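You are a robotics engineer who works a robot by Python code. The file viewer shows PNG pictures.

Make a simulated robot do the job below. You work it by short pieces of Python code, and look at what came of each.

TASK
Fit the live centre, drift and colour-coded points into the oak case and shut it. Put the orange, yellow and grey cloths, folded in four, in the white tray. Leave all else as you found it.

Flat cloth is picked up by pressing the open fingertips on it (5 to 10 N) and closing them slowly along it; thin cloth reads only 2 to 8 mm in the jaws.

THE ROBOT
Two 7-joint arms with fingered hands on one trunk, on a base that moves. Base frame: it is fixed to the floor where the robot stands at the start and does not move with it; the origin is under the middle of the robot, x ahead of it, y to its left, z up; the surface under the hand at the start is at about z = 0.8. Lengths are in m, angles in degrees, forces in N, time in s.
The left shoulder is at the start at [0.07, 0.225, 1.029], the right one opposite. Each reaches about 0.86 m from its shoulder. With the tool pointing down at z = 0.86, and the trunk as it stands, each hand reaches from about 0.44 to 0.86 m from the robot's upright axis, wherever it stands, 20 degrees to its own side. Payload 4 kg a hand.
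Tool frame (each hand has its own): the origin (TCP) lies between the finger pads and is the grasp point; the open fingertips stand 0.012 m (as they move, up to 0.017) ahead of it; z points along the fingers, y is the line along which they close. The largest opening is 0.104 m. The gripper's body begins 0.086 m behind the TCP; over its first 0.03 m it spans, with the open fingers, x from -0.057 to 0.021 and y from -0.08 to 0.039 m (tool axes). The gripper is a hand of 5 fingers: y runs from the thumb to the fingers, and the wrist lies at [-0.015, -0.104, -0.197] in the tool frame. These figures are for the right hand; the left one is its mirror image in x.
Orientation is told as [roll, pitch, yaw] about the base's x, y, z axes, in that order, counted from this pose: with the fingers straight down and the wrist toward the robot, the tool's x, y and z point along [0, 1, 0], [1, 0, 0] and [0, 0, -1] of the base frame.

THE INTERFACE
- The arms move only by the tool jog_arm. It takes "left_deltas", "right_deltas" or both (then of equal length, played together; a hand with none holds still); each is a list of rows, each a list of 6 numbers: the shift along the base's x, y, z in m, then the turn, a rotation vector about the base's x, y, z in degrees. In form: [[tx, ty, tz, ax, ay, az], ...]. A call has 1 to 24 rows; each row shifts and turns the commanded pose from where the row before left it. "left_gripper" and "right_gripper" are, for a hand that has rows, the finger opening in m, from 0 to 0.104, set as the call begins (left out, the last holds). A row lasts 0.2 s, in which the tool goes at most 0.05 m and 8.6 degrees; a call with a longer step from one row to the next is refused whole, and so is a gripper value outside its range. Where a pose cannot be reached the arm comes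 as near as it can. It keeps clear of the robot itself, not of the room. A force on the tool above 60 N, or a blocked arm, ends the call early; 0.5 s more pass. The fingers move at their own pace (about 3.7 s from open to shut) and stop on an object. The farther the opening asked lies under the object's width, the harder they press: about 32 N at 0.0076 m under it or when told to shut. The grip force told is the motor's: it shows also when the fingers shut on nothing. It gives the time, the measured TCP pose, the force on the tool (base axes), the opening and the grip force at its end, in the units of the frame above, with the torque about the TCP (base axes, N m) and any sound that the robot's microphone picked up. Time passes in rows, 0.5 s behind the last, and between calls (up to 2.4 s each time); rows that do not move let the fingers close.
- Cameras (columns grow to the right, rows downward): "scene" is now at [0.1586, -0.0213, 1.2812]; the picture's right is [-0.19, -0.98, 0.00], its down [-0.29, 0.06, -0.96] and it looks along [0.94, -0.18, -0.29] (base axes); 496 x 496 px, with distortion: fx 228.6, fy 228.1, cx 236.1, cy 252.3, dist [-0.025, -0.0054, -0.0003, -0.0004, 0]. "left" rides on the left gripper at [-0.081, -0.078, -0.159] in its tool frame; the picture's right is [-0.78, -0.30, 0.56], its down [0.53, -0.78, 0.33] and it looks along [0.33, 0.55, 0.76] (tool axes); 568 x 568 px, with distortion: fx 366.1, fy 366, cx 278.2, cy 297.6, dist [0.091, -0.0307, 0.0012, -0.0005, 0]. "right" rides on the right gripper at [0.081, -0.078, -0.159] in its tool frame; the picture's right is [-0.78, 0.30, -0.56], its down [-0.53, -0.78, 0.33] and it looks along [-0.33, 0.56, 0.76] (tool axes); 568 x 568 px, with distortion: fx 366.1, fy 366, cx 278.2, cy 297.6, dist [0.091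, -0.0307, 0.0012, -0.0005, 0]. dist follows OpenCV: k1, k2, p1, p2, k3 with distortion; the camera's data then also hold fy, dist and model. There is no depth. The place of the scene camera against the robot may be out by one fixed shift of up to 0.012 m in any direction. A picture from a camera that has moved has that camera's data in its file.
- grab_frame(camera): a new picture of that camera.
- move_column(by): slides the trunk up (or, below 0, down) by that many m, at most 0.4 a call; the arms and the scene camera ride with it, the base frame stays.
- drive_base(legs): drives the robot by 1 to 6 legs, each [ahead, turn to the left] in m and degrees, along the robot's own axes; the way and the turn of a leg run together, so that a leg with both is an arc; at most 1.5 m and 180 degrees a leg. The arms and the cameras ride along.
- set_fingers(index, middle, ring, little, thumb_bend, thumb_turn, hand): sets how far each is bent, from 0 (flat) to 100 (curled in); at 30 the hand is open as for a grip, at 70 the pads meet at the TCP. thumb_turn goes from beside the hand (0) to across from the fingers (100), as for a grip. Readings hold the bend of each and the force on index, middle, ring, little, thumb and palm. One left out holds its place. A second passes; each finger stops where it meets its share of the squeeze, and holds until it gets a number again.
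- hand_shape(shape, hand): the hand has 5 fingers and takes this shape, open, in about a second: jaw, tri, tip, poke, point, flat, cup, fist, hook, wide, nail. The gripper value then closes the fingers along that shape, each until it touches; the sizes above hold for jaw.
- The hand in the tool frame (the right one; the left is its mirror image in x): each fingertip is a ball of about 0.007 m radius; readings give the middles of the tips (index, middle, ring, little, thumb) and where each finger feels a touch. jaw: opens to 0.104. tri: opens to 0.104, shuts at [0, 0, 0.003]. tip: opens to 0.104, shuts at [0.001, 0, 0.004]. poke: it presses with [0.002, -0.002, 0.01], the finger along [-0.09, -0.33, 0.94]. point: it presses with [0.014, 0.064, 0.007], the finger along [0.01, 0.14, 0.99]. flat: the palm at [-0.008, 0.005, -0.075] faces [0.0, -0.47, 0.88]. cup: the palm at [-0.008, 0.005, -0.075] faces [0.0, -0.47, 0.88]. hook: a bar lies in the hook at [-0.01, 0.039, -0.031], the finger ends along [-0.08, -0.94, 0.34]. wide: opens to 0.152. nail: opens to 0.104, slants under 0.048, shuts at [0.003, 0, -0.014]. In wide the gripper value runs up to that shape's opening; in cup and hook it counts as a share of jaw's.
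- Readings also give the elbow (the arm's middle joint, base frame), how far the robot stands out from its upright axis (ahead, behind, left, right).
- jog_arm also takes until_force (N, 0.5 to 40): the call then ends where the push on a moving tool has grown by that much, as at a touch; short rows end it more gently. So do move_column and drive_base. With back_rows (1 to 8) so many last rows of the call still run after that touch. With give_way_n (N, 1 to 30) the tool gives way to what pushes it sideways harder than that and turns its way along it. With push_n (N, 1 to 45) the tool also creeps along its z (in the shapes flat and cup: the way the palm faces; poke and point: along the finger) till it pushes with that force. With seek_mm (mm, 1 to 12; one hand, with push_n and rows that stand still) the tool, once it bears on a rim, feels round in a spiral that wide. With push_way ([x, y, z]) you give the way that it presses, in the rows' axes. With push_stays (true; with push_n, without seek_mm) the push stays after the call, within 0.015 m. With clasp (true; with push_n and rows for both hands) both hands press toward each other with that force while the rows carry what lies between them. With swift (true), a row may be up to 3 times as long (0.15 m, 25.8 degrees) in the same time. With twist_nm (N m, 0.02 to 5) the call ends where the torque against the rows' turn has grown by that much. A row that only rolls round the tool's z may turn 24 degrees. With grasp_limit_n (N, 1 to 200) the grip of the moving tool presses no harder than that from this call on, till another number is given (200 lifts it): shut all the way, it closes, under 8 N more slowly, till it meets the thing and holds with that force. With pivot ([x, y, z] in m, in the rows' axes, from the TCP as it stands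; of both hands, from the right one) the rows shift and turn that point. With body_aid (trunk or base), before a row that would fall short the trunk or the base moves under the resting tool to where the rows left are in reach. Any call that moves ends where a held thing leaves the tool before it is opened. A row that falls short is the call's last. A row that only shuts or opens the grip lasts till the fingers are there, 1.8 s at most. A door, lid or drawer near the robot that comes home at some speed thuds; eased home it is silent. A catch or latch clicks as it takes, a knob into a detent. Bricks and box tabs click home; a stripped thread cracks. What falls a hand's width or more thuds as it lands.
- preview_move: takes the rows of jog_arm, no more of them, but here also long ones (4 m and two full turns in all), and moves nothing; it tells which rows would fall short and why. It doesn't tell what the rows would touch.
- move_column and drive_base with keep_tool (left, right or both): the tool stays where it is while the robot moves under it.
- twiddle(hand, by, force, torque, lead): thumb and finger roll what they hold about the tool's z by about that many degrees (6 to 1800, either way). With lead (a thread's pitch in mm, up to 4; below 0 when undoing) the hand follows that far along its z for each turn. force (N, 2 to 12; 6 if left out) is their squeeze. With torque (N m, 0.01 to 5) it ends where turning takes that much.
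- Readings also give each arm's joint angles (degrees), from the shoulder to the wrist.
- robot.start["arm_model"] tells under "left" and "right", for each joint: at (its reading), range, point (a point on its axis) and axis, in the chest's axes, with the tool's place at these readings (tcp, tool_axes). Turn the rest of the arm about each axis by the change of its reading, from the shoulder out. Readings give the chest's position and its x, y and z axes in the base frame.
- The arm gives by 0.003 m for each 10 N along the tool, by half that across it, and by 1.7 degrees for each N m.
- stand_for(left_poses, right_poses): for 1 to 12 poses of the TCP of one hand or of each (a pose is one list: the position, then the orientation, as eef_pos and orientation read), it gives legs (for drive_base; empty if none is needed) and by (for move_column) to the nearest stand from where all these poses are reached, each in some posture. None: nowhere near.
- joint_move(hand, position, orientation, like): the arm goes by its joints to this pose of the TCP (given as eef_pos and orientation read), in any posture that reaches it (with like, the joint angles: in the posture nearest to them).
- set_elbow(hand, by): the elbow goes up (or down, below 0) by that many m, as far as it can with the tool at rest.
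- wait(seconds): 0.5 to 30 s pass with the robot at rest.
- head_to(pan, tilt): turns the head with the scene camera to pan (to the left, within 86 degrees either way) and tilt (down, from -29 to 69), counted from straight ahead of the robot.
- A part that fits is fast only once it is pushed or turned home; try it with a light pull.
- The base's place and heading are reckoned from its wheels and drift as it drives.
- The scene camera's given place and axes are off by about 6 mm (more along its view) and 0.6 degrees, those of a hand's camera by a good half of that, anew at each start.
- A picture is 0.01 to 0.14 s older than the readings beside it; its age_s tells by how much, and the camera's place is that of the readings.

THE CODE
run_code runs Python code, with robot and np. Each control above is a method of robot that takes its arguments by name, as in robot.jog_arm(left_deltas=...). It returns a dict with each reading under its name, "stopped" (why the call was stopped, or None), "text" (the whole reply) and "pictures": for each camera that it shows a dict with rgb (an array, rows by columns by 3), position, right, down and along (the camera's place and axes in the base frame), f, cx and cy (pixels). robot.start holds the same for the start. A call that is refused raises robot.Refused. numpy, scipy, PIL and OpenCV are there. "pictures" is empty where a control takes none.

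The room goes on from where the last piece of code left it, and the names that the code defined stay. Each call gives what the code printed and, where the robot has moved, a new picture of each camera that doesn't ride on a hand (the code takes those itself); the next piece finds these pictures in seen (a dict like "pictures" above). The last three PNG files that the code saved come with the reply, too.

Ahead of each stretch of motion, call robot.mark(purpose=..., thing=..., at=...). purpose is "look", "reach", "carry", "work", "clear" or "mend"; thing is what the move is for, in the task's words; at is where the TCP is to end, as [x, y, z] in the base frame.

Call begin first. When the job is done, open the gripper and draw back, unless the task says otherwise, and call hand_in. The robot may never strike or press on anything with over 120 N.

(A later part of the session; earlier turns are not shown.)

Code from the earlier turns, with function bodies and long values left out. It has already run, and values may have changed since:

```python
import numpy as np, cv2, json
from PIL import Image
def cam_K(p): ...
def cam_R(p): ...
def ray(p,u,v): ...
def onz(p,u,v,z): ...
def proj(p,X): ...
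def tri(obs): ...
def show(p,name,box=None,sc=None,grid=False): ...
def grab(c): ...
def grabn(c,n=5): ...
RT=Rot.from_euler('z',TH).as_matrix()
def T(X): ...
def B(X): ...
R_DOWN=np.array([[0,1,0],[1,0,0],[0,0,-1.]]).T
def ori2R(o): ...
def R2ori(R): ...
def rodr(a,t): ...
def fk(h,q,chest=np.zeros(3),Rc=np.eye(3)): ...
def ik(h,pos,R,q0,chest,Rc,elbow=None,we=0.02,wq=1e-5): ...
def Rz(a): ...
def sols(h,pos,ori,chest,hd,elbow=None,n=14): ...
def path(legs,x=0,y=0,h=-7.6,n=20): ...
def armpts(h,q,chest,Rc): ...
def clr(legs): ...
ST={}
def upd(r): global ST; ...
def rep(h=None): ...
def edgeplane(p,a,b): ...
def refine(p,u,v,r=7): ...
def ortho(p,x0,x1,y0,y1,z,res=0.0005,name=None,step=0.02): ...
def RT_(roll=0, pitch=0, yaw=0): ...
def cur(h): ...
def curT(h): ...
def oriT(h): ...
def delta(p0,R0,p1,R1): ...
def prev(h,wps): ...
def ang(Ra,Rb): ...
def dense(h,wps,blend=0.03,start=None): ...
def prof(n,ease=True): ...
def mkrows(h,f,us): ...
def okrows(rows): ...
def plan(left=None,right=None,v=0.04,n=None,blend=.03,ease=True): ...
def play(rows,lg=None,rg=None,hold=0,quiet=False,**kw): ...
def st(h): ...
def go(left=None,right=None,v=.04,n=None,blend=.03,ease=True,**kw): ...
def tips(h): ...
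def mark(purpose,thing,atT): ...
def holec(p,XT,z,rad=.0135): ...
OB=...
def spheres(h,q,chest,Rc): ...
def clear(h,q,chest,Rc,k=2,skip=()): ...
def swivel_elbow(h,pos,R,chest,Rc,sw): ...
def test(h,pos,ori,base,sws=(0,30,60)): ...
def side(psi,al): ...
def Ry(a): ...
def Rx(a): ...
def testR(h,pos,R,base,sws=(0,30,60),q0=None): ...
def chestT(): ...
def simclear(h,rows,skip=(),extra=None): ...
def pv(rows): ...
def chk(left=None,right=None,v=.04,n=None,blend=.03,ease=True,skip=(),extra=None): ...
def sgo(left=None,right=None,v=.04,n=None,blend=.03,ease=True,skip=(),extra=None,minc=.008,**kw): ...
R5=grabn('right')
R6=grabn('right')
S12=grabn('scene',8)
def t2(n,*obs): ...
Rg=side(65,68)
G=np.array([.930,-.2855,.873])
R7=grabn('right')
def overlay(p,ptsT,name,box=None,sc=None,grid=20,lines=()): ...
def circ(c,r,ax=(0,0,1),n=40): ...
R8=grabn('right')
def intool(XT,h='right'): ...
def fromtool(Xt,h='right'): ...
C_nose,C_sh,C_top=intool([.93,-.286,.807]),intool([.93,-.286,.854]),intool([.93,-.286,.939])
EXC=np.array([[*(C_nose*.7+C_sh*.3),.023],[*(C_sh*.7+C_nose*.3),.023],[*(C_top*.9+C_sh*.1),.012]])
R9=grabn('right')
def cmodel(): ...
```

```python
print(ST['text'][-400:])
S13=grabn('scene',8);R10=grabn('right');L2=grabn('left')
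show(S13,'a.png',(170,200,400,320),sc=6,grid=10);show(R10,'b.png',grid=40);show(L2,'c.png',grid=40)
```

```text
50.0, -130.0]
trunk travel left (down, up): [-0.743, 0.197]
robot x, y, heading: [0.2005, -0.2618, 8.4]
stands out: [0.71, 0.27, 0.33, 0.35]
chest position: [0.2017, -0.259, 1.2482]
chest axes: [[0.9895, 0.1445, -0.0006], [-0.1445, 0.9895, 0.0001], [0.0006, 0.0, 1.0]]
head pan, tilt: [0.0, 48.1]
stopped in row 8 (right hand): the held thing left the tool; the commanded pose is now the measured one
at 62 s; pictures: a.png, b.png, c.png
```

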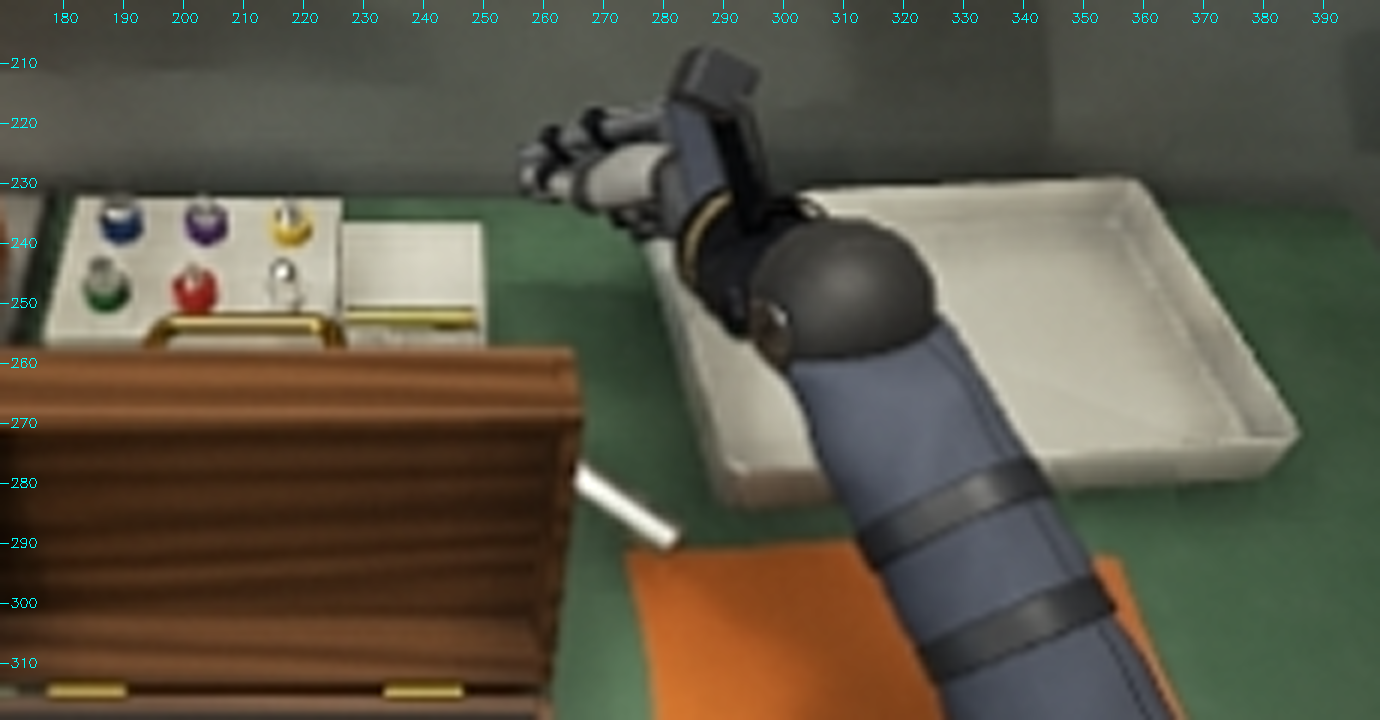

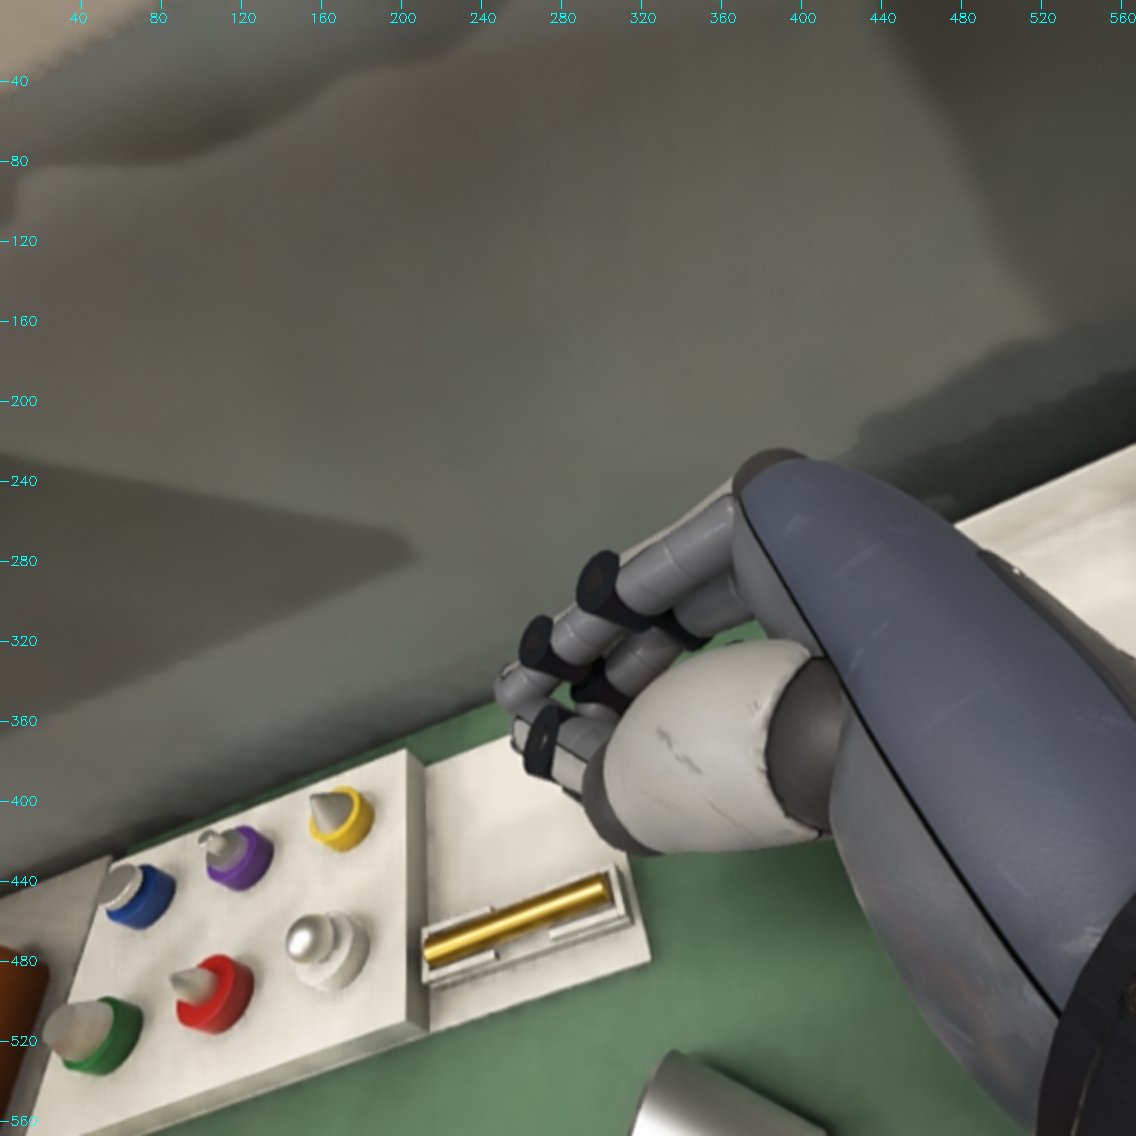

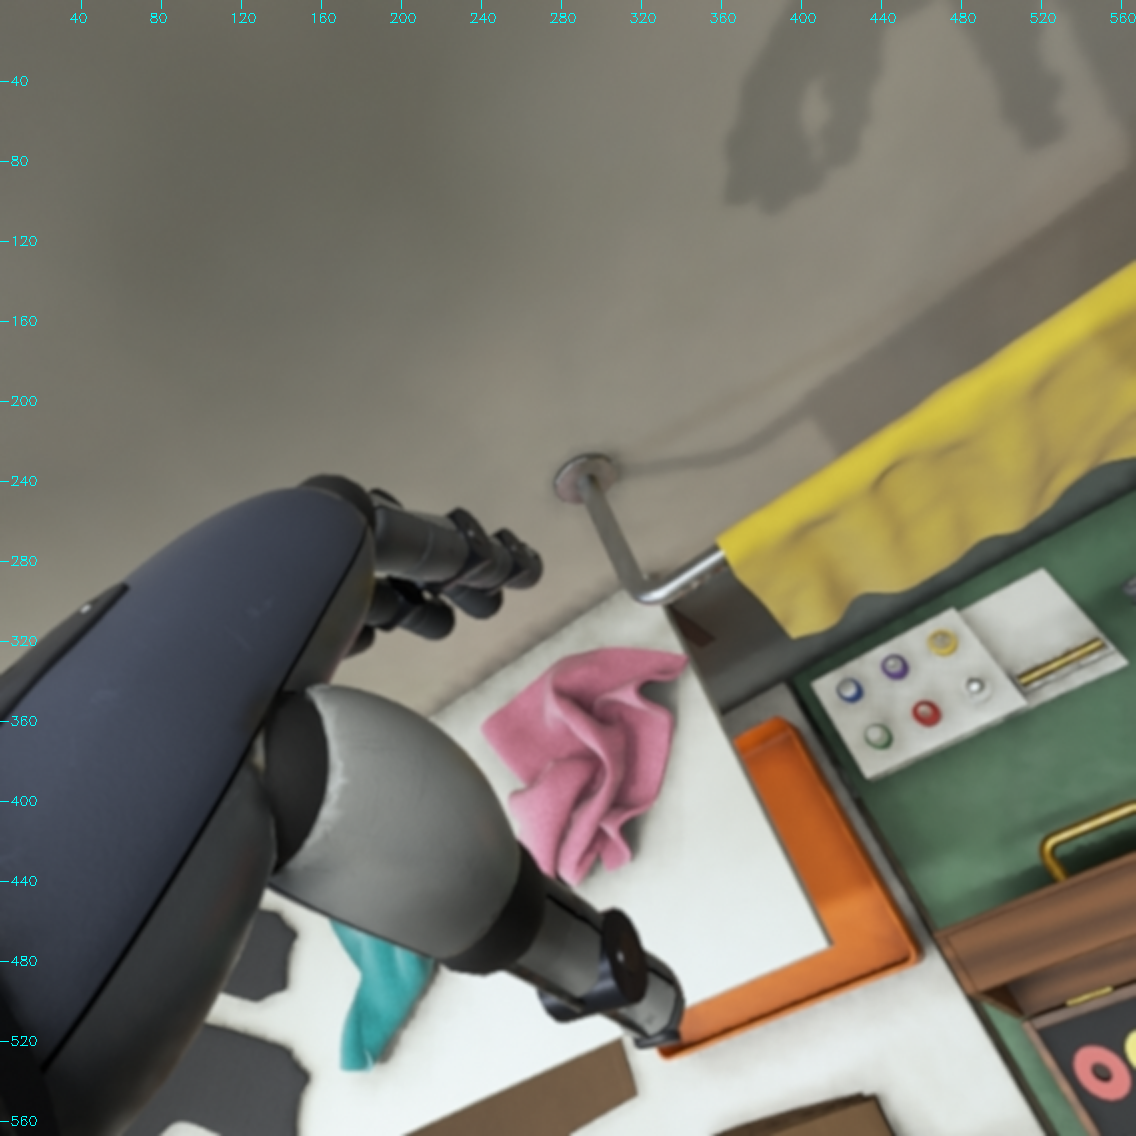

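```python
print('shank end',T(onz(S13,281,289.5,.82)),T(onz(S13,267,279.5,.82)),'nose top',T(onz(R10,337,526,.825)),T(onz(R10,412,566,.825)))
print('tray',T(onz(S13,291,277,.842)),T(onz(S13,385,272,.842)),T(onz(S13,358,229.5,.842)),'before',T(onz(S12,275.5,275,.842)),T(onz(S12,374,276,.842)))
OB['wtray']=([.73,-.77,.8],[.985,-.42,.848])
mark('mend','live centre',[.79,-.35,.82])
Rq=Rz(33)@Ry(10)@Rx(15)@R_DOWN
sgo(right=[([.83,-.36,.975],RT@side(90,35)),([.795,-.365,.93],RT@Rq)],v=.035,rg=0.075)
R11=grabn('right');S14=grabn('scene',8);show(R11,'a.png',grid=20)
```

```text
shank end [ 0.7084 -0.4194  0.82  ] [ 0.7469 -0.3773  0.82  ] nose top [ 0.8067 -0.3353  0.825 ] [ 0.7783 -0.3731  0.825 ]
tray [ 0.7423 -0.4524  0.842 ] [ 0.766  -0.7699  0.842 ] [ 0.9746 -0.7503  0.842 ] before [ 0.75   -0.4031  0.842 ] [ 0.7496 -0.7265  0.842 ]
15 rows: every row is in reach
   right [(0.062, 'cloths', 'fore', 14), (0.062, 'lidtop', 'hand', 0), (0.083, 'lidlow', 'hand', 0), (0.083, 'post', 'upper', 7)] [54, 21, -45, 70, 60, -75, 5] [0.5, -0.61, 1.08]
R T [ 0.7941 -0.3647  0.9307] ori [15.2 10.  33.1] F [ 1.3  0.6 -1. ] op 0.0749 gf 0.0 ff [0.0, 0.0, 0.1, 0.0, 0.0, 0.1] el [ 0.504 -0.608  1.079] q [55, 21, -46, 70, 61, -75, 5]
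t 65.7 stopped None ["right joints allow a turn about the tool's z of: [110.0, -50.0]"]
at 66 s; pictures: scene, a.png
```

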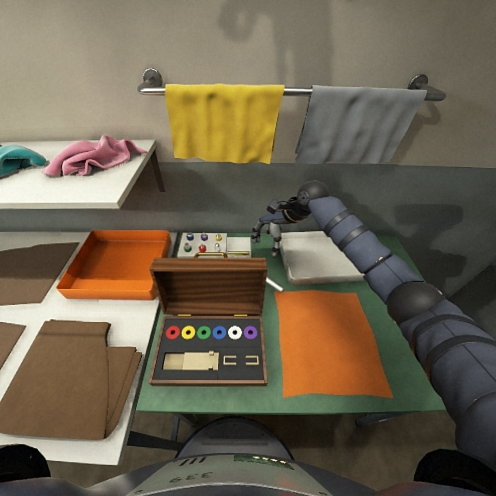

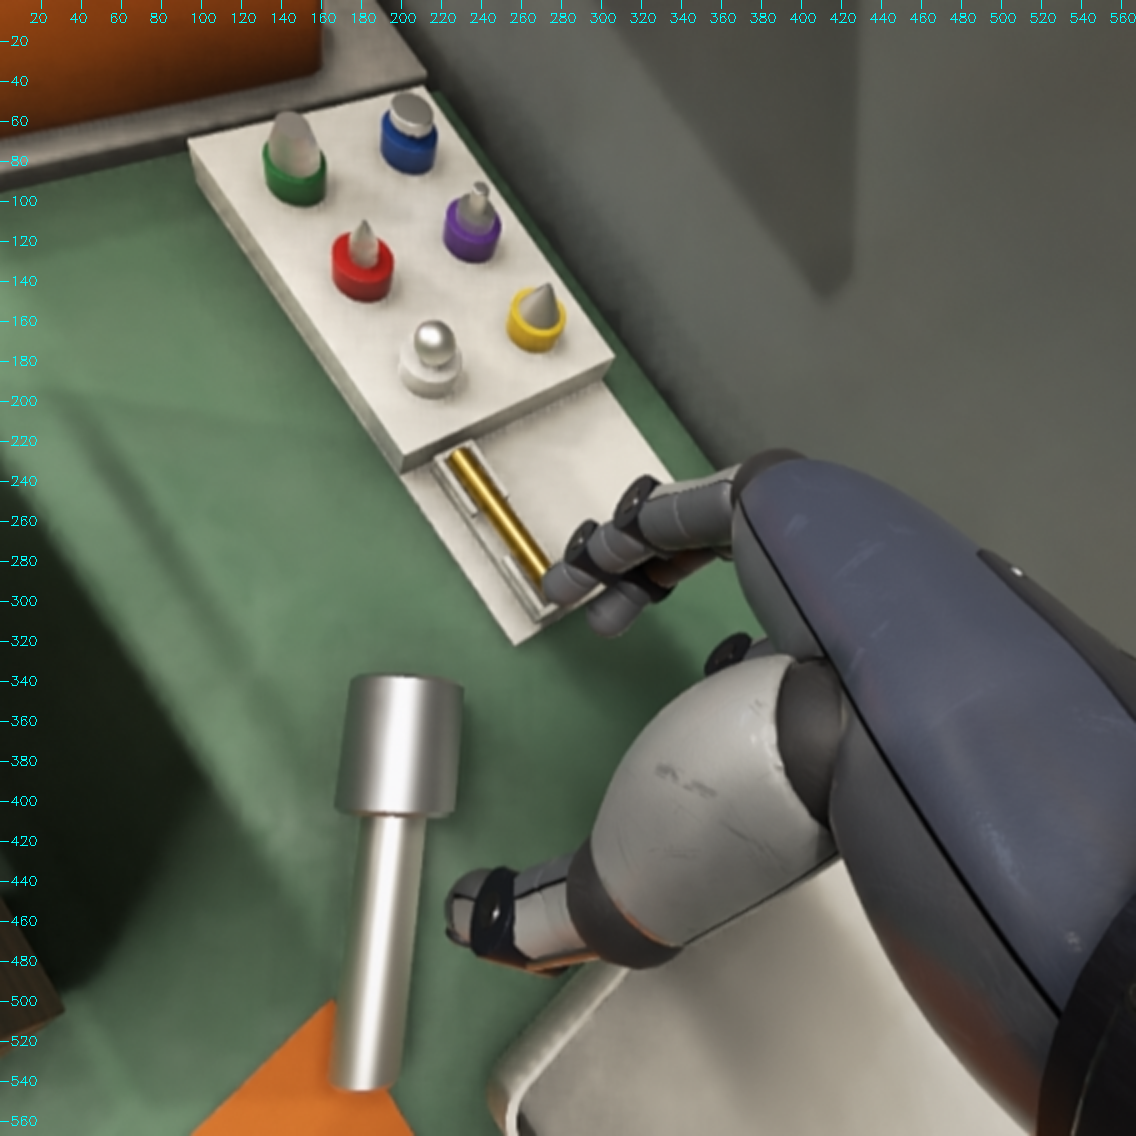

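```python
ortho(R11,.68,.84,-.46,-.28,.821,res=.00018,name='a.png',step=.01)
ortho(S14,.68,.84,-.46,-.28,.821,res=.00018,name='b.png',step=.01)
print(T(R11['position']),T(S14['position']))
t2('red tip',(R5,72,473),(R6,7,447),(R11,182,110));t2('yellow tip',(R5,134,408),(R6,85,375),(R11,273,141.5))
t2('plate fr',(R5,251.5,496),(R6,217.5,470.5),(R11,257.5,322));t2('block fr',(R5,155.5,504),(R6,104.5,481),(R11,200,228))
```

```text
[ 0.734  -0.3597  1.116 ] [ 0.3065 -0.281   1.4446]
red tip [ 0.8772 -0.1421  0.8507] [0.0008, 0.0004, 0.0004]
yellow tip [ 0.9393 -0.197   0.8482] [0.0008, 0.0006, 0.0005]
plate fr [ 0.8444 -0.3277  0.799 ] [0.0003, 0.0001, 0.0002]
block fr [ 0.8434 -0.2307  0.8189] [0.0006, 0.0009, 0.0014]
at 66 s; pictures: a.png, b.png
```

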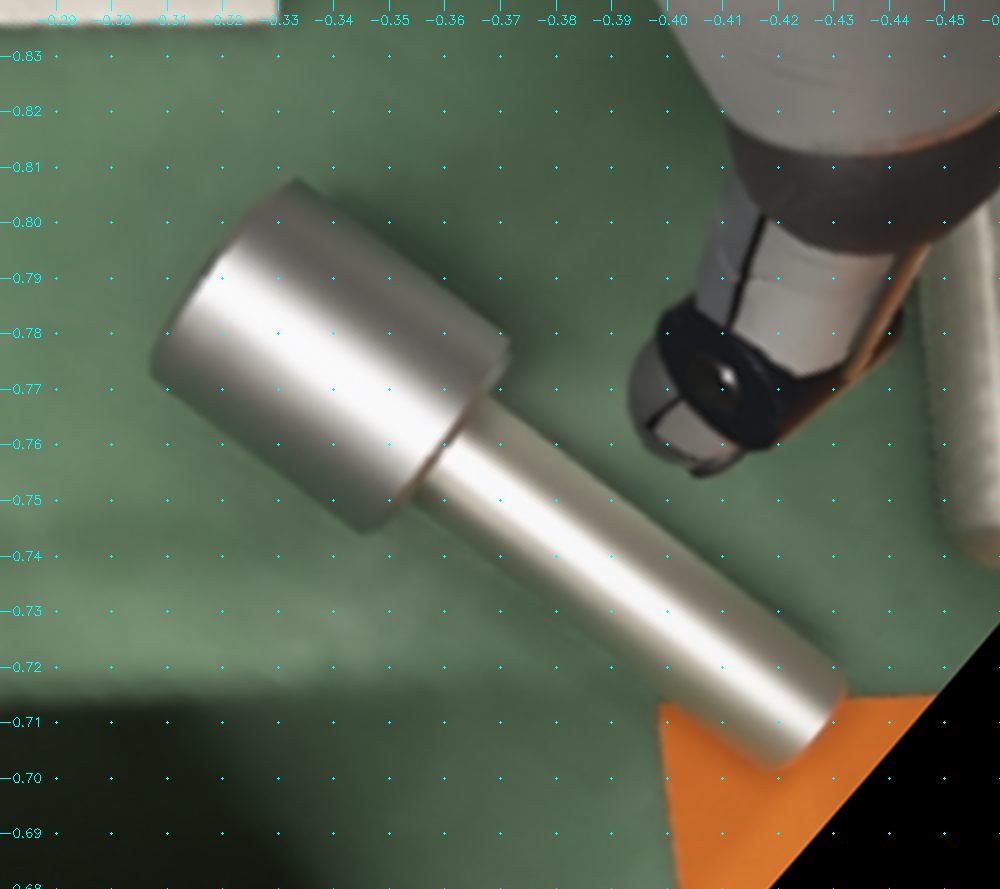

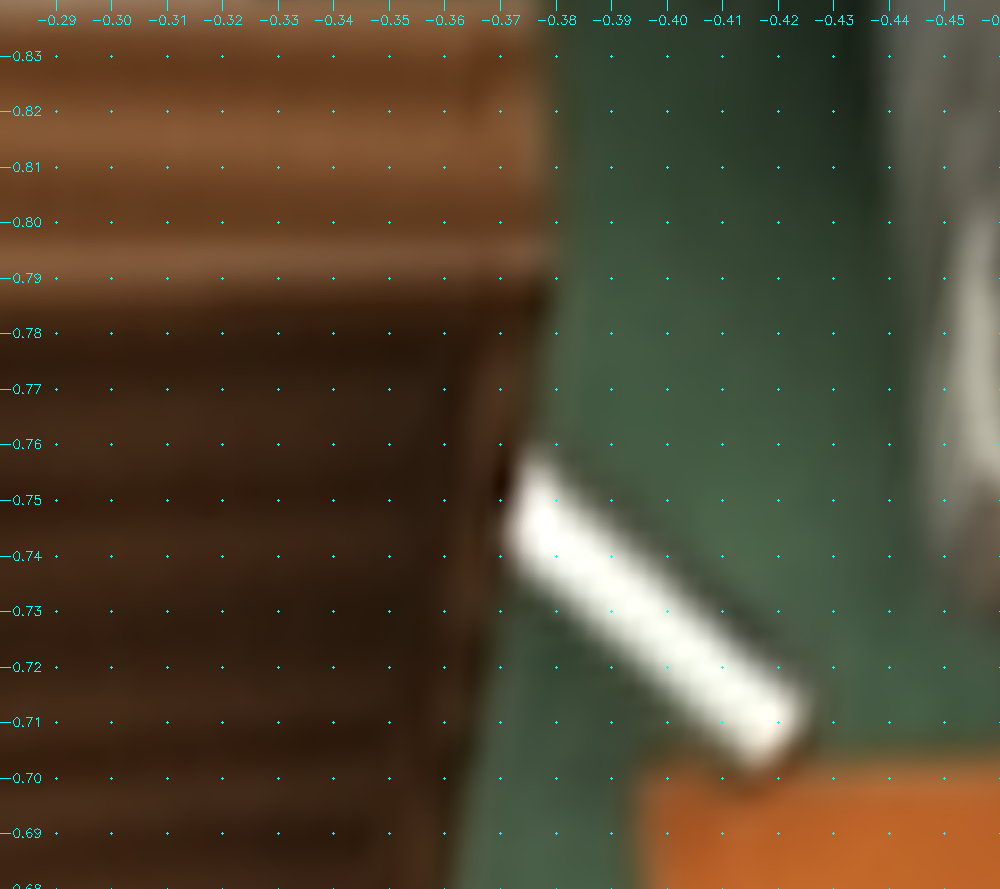

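```python
nose=np.array([.791,-.320,.821]);sh=np.array([.761,-.358,.821]);ax=(nose-sh)/np.linalg.norm(nose-sh)
Rg=Rz(142)@Ry(12)@R_DOWN
G=sh+.013*ax
base=(.165,-.286,.9,1.248)
testR('right',G,Rg,base,q0=[50,10,-40,40,60,-90,-100])
chk(right=[(G+[0,0,.10],RT@Rz(90)@Ry(12)@R_DOWN),(G+[0,0,.055],RT@Rg),(G,RT@Rg)],skip=('table',))
```

```text
sw 0 d 0.640 err 0.000 [  63  -10  -10   15   24  -94 -130] [ 0.54 -0.44  1.12] [(0.039, 'lidtop', 'fore'), (0.06, 'lidlow', 'hand'), (0.063, 'table', 'hand')]
  sw 30 d 0.640 err 0.000 [  64   -7  -36   15   50  -92 -127] [ 0.54 -0.45  1.12] [(0.042, 'lidtop', 'fore'), (0.06, 'lidlow', 'hand'), (0.063, 'table', 'hand')]
  sw 60 d 0.640 err 0.000 [  67   -5  -61   15   76  -89 -125] [ 0.54 -0.46  1.13] [(0.046, 'lidtop', 'fore'), (0.06, 'lidlow', 'hand'), (0.063, 'table', 'hand')]
20 rows: every row is in reach
   right [(0.036, 'cloths', 'fore', 13), (0.036, 'wtray', 'finger', 18), (0.043, 'lidtop', 'hand', 16), (0.044, 'handle', 'hand', 16)] [66, -4, -62, 16, 76, -89, -125] [0.54, -0.46, 1.13]
at 66 s; pictures: scene
```

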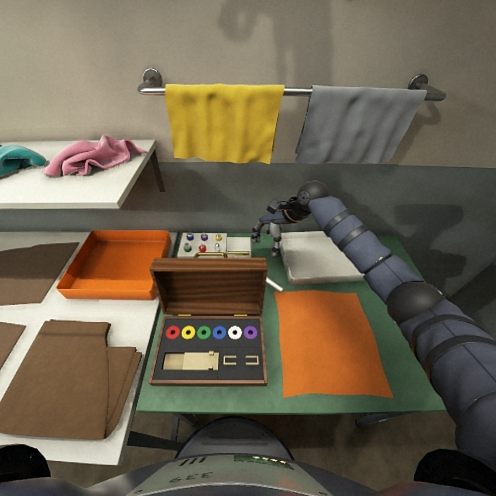

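```python
sgo(right=[(G+[0,0,.10],RT@Rz(90)@Ry(12)@R_DOWN),(G+[0,0,.09],RT@Rg)],skip=('table',),v=.048)
upd(robot.hand_shape(shape='jaw',hand='right'))
upd(robot.move_column(by=-0.035));st('right')
R12=grabn('right')
def cyl(nose,ax):
    ax=np.array(ax)/np.linalg.norm(ax);return [circ(nose,.0212,ax),circ(nose-.048*ax,.0212,ax),circ(nose-.134*ax,.0103,ax)]
overlay(R12,tips('right'),'a.png',lines=cyl(nose,ax))
```

```text
16 rows: every row is in reach
   right [(0.015, 'cloths', 'fore', 15), (0.038, 'lidtop', 'finger', 15), (0.042, 'handle', 'hand', 15), (0.044, 'lidlow', 'finger', 15)] [68, 5, -60, 40, 79, -99, -110] [0.55, -0.51, 1.14]
R T [ 0.7697 -0.3477  0.9113] ori [ -0.2  11.9 141.9] F [-1.8  0.6 -0.7] op 0.0749 gf 0.0 ff [0.0, 0.1, 0.0, 0.1, 0.0, 0.0] el [ 0.549 -0.515  1.136] q [68, 5, -60, 40, 79, -99, -110]
t 69.3 stopped None ["right joints allow a turn about the tool's z of: [220.0, -20.0]"]
R T [ 0.7691 -0.3478  0.8769] ori [ -0.2  11.9 141.8] F [0.6 1.5 0.5] op 0.0983 gf 0.0 ff [0.0, 0.1, 0.0, 0.0, 0.1, 0.0] el [ 0.55  -0.516  1.103] q [69, 5, -61, 40, 80, -99, -110]
at 71 s; pictures: scene, a.png
```

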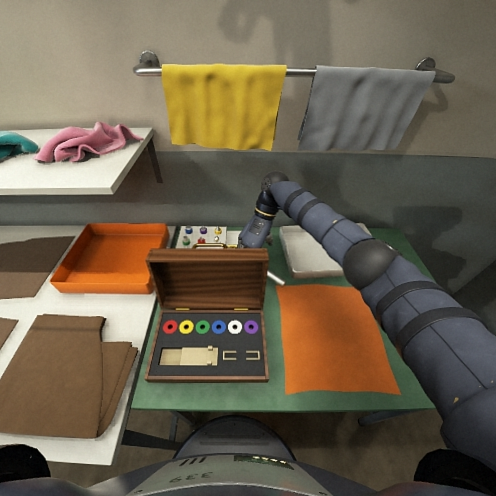

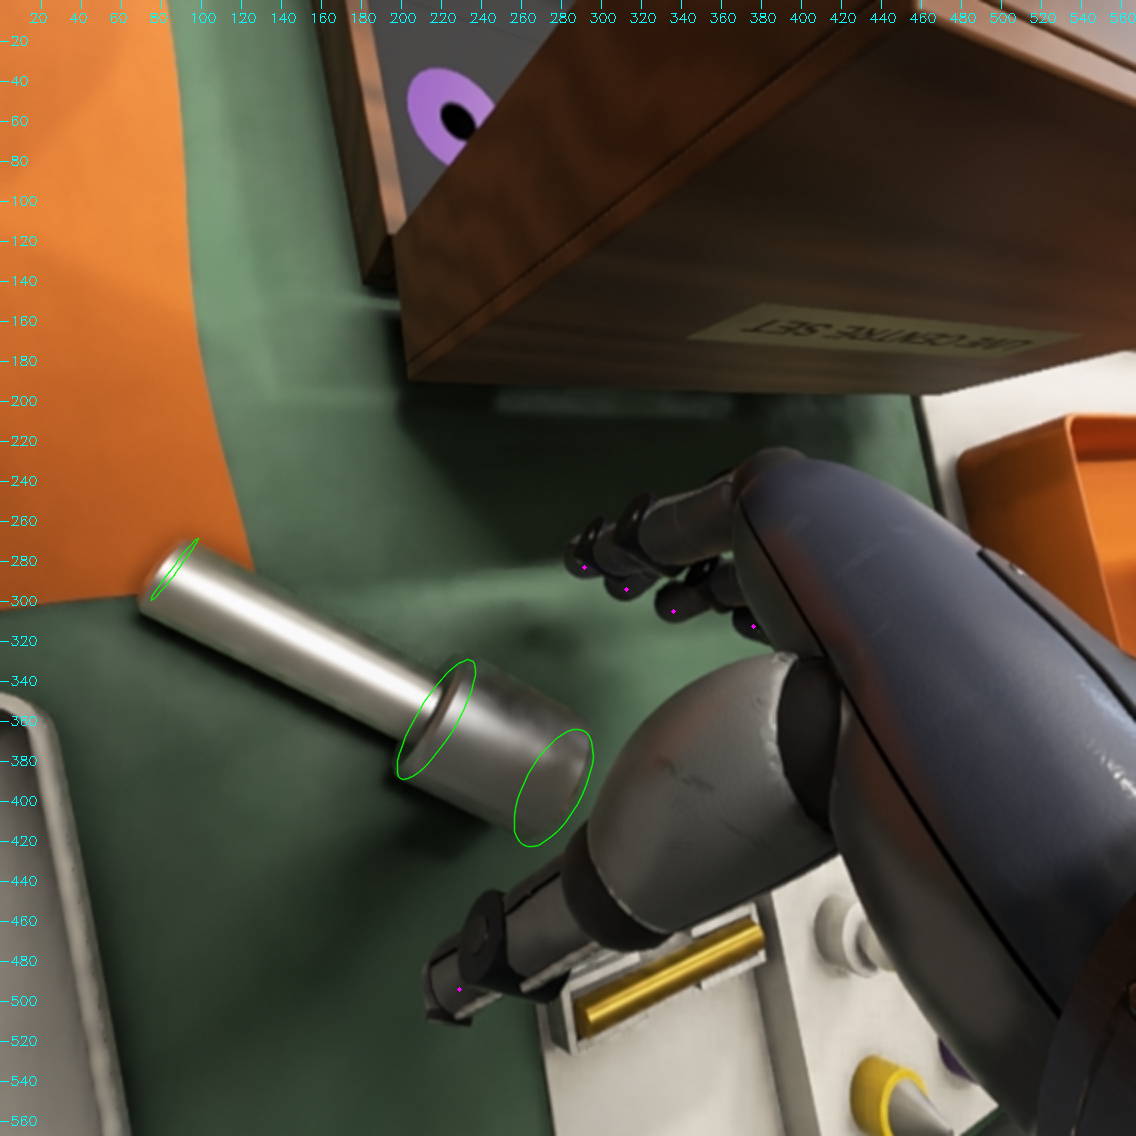

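```python
show(R12,'a.png',(50,250,320,440),sc=5,grid=10);show(R11,'b.png',(120,320,280,560),sc=5,grid=10)
t2('shank end',(R11,182,540),(R12,82,287));t2('cloth corner',(R11,166,499),(R12,126,284))
t2('red tip',(R11,182,110),(R6,7,447));t2('yellow tip',(R11,273,141.5),(R12,476,566))
```

```text
shank end [ 0.7091 -0.4271  0.8154] [0.0008, 0.0008]
cloth corner [ 0.7094 -0.4021  0.8052] [0.0034, 0.0034]
red tip [ 0.8773 -0.1415  0.8507] [0.0, 0.0]
yellow tip [ 0.9353 -0.199   0.8515] [0.0007, 0.0007]
at 71 s; pictures: a.png, b.png
```

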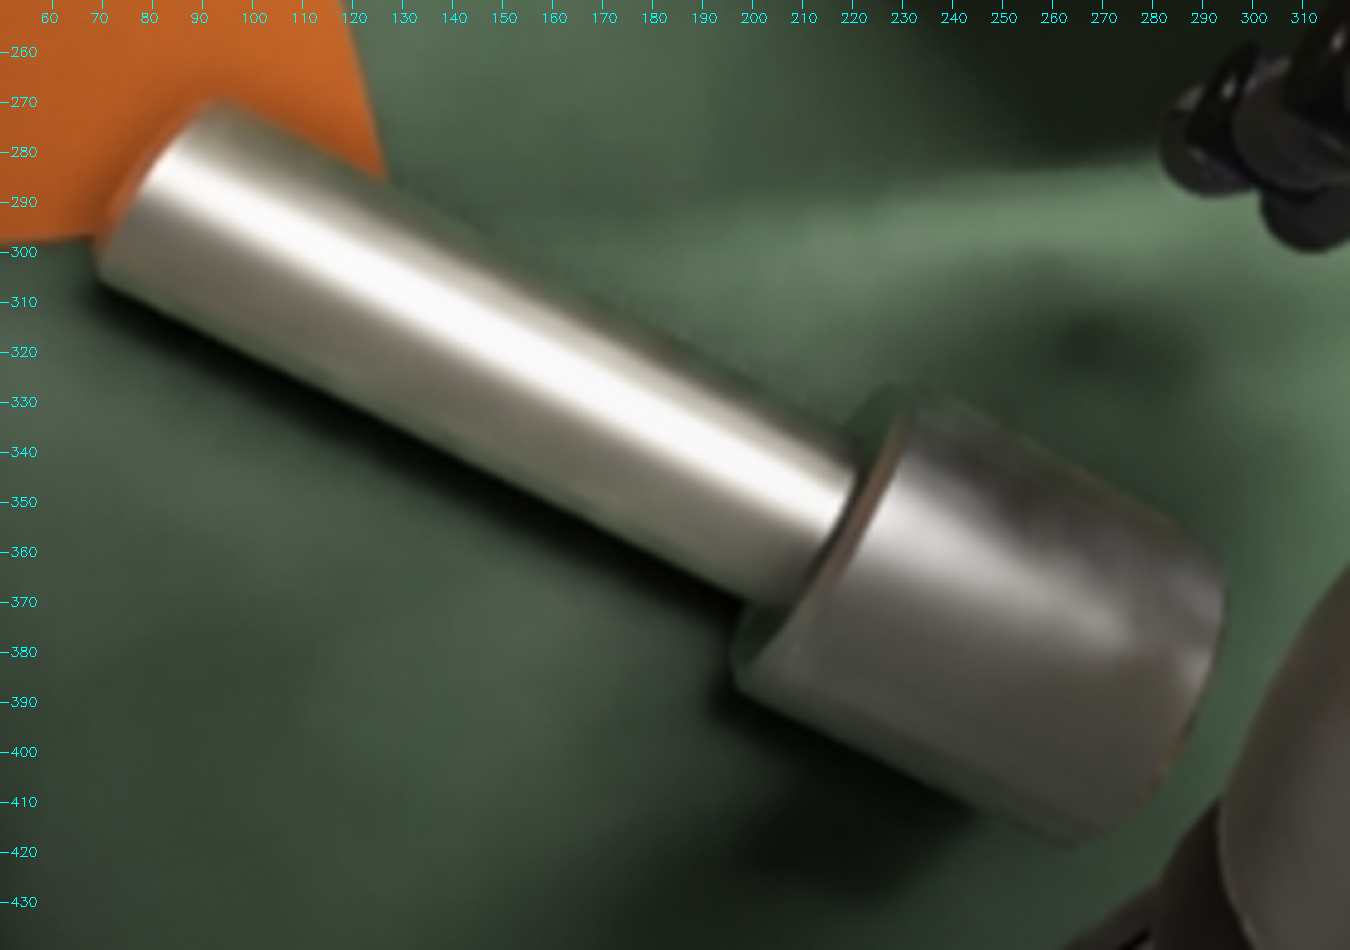

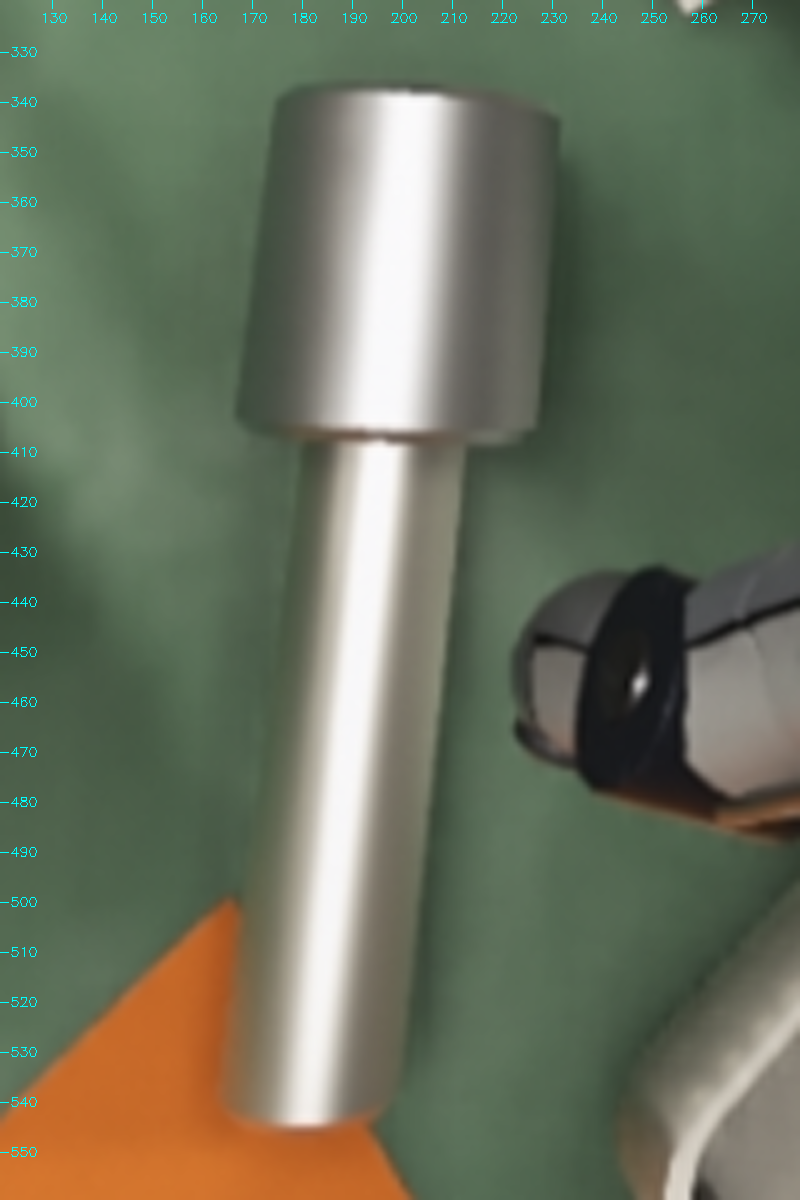

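```python
sh=t2('shoulder',(R11,197,404),(R12,216.5,357));nose=t2('nose',(R11,203,341),(R12,274,389))
sh=np.array([.7615,-.3575,.821]);nose=np.array([.791,-.320,.8265]);ax=(nose-sh)/np.linalg.norm(nose-sh)
Rg=Rz(142)@Ry(10)@Rx(-6.5)@R_DOWN
print(Rg[:,0],ax)
G=sh+.0135*ax
sgo(right=[(G+[0,0,.012],RT@Rg)],skip=('table',),v=.02,rg=0.07)
go(right=[(G+[0,0,-.012],RT@Rg)],v=.003,ease=False,until_force=5)
print(tips('right'),ST.get('right_touch'))
```

```text
shoulder [ 0.7608 -0.3583  0.8215] [0.0004, 0.0004]
nose [ 0.7897 -0.3193  0.8181] [0.0006, 0.0006]
[-0.5962 -0.795  -0.1115] [0.6142 0.7808 0.1145]
3 rows: every row is in reach
   right [(0.029, 'wtray', 'finger', 2), (0.036, 'lidlow', 'finger', 2), (0.043, 'lidtop', 'hand', 0), (0.047, 'handle', 'hand', 0)] [64, 7, -60, 40, 81, -92, -117] [0.54, -0.53, 1.08]
R T [ 0.7701 -0.3472  0.8333] ori [ -6.6   9.9 142. ] F [-0.6  1.7  0.4] op 0.0666 gf 0.0 ff [0.1, 0.0, 0.0, 0.0, 0.0, 0.0] el [ 0.54  -0.527  1.078] q [64, 7, -59, 40, 80, -92, -117]
t 72.4 stopped None ["right joints allow a turn about the tool's z of: [190.0, -40.0]"]
R T [ 0.77   -0.3466  0.8201] ori [ -6.6   9.8 142. ] F [-0.5  1.3  1. ] op 0.0695 gf 0.0 ff [0.7, 0.1, 0.1, 0.0, 0.0, 0.0] el [ 0.539 -0.521  1.075] q [63, 6, -59, 38, 80, -91, -119]
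t 74.4 stopped stopped in row 7 (right hand): the force on the tool changed by as much as was asked; the commanded pose now lies on the row's line, as far along as the tool got ["right joints allow a turn about the tool's z of: [180.0, -30.0]", "stopped in row 7 (right hand): the force on the tool changed by as much as was asked; the commanded pose now lies on the row's line, as far along as the tool got"]
[[ 0.7339 -0.3259  0.8086]
 [ 0.7448 -0.3126  0.8105]
 [ 0.7528 -0.2981  0.8156]
 [ 0.7596 -0.2858  0.8306]
 [ 0.804  -0.3721  0.8244]] [[0.009, 0.0452, 0.0121], None, None, None, None]
at 74 s; pictures: scene
```

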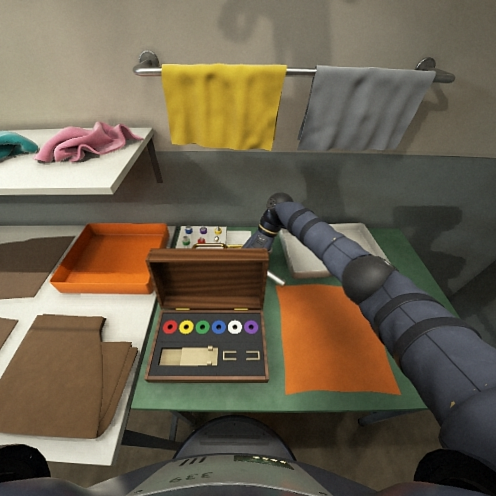

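```python
Pn=curT('right')
go(right=[(Pn+[0,0,.0005],RT@Rg)],n=1,hold=6,rg=0.025)
print(np.array(ST['right_fingertips']),ST.get('right_touch'))
Ra=grabn('right',3);F0=np.array(ST['right_force'])
go(right=[(Pn+[0,0,.012],RT@Rg)],v=.005,hold=3)
print(np.array(ST['right_fingertips']),ST.get('right_touch'))
Rb=grabn('right',3)
box=(100,220,400,480)
Image.fromarray(np.hstack([cv2.resize(p['rgb'][box[1]:box[3],box[0]:box[2]],None,fx=2.5,fy=2.5,interpolation=cv2.INTER_CUBIC) for p in(Ra,Rb)])).save('a.png')
```

```text
R T [ 0.7701 -0.3471  0.8191] ori [ -6.1  10.1 142.1] F [ 0.6  0.6 -2.2] op 0.0306 gf 23.4 ff [12.0, 6.9, 3.3, 0.0, 20.8, 0.0] el [ 0.539 -0.521  1.074] q [63, 6, -59, 38, 79, -92, -118]
t 76.9 stopped None ["right joints allow a turn about the tool's z of: [180.0, -30.0]"]
[[ 0.0064  0.0237  0.0036]
 [-0.0099  0.0234  0.0038]
 [-0.028   0.0246 -0.0007]
 [-0.0424  0.0184 -0.0128]
 [ 0.0014 -0.0267  0.0039]] [[0.0066, 0.0211, 0.0029], [-0.0112, 0.0191, 0.0037], [-0.0271, 0.0191, -0.0018], None, [-0.0002, -0.0234, 0.0009]]
R T [ 0.7696 -0.3467  0.8329] ori [ -6.4  10.1 142. ] F [-1.5  1.1 -7.3] op 0.0306 gf 23.4 ff [14.1, 7.6, 3.2, 0.0, 22.3, 0.0] el [ 0.539 -0.528  1.076] q [64, 7, -59, 41, 80, -93, -116]
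t 79.1 stopped None ["right joints allow a turn about the tool's z of: [180.0, -60.0]"]
[[ 0.0064  0.0237  0.0036]
 [-0.0099  0.0234  0.0038]
 [-0.0265  0.0228 -0.0005]
 [-0.0424  0.0184 -0.0128]
 [ 0.     -0.0276  0.0025]] [[0.0061, 0.0206, 0.0032], [-0.0114, 0.0191, 0.0031], [-0.0272, 0.0179, -0.0008], None, [0.0003, -0.0221, 0.0004]]
at 79 s; pictures: scene, a.png
```

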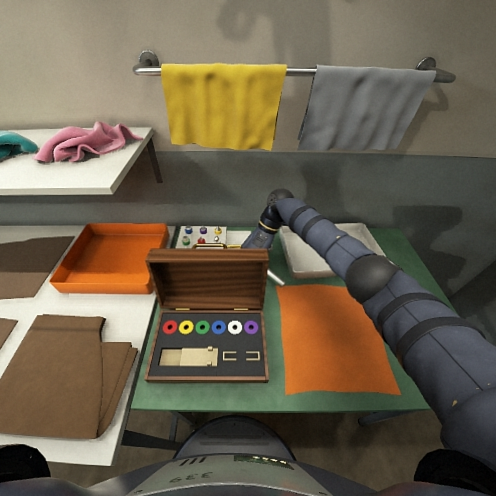

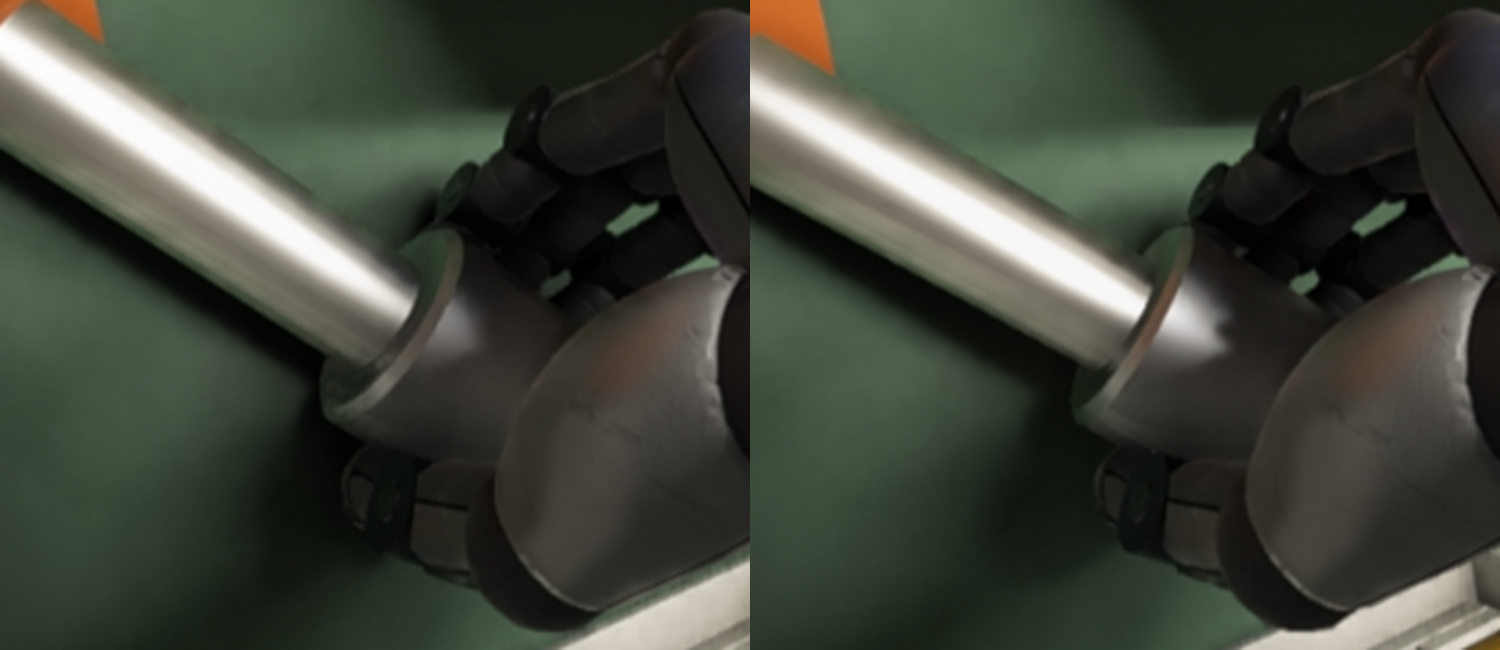

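```python
go(right=[(Pn+[0,0,.001],RT@Rg)],v=.005)
Rg2=Rz(142)@Ry(8)@Rx(-22)@R_DOWN
go(right=[(Pn+[0,0,.002],RT@Rg)],n=1,hold=3,rg=0.056)
Rc_=grabn('right',3)
axh=np.array([ax[0],ax[1],0]);axh/=np.linalg.norm(axh)
G2=np.array([.7615,-.3575,.8235])+.0095*axh
sgo(right=[(G2,RT@Rg2)],v=.025,skip=('table',))
print(tips('right'))
Rd=grabn('right',3)
overlay(Rc_,[],'a.png',(60,200,400,480),lines=cyl(nose,ax))
overlay(Rd,tips('right'),'b.png',(60,200,400,480),lines=cyl(nose,ax))
```

```text
R T [ 0.7695 -0.346   0.8222] ori [ -6.2  10.  142.1] F [-3.1 -0.6 -4.2] op 0.0306 gf 23.8 ff [13.0, 8.0, 3.8, 0.1, 22.0, 0.1] el [ 0.539 -0.521  1.075] q [63, 6, -59, 39, 79, -92, -118]
t 80.1 stopped None ["right joints allow a turn about the tool's z of: [180.0, -30.0]"]
R T [ 0.7703 -0.3466  0.8209] ori [ -6.9  10.1 142. ] F [-1.7 -0.3  0.3] op 0.0565 gf 0.1 ff [0.0, 0.0, 0.0, 0.0, 0.0, 0.0] el [ 0.537 -0.523  1.073] q [63, 6, -59, 39, 79, -91, -118]
t 82.0 stopped None ["right joints allow a turn about the tool's z of: [180.0, -30.0]"]
5 rows: every row is in reach
   right [(0.03, 'wtray', 'finger', 4), (0.043, 'lidlow', 'hand', 4), (0.049, 'lidtop', 'hand', 4), (0.07, 'handle', 'hand', 0)] [56, 16, -53, 55, 84, -85, -124] [0.51, -0.58, 1.04]
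R T [ 0.7676 -0.3502  0.8239] ori [-22.1   7.9 142. ] F [-2.7  0.1  1.4] op 0.0565 gf 0.1 ff [0.1, 0.0, 0.0, 0.0, 0.0, 0.0] el [ 0.511 -0.579  1.04 ] q [55, 16, -52, 55, 84, -85, -124]
t 83.5 stopped None ["right joints allow a turn about the tool's z of: [150.0, -80.0]"]
[[ 0.7384 -0.3321  0.813 ]
 [ 0.7477 -0.3195  0.8192]
 [ 0.7546 -0.3087  0.8286]
 [ 0.7572 -0.297   0.846 ]
 [ 0.7966 -0.3711  0.8269]]
at 83 s; pictures: scene, a.png, b.png
```

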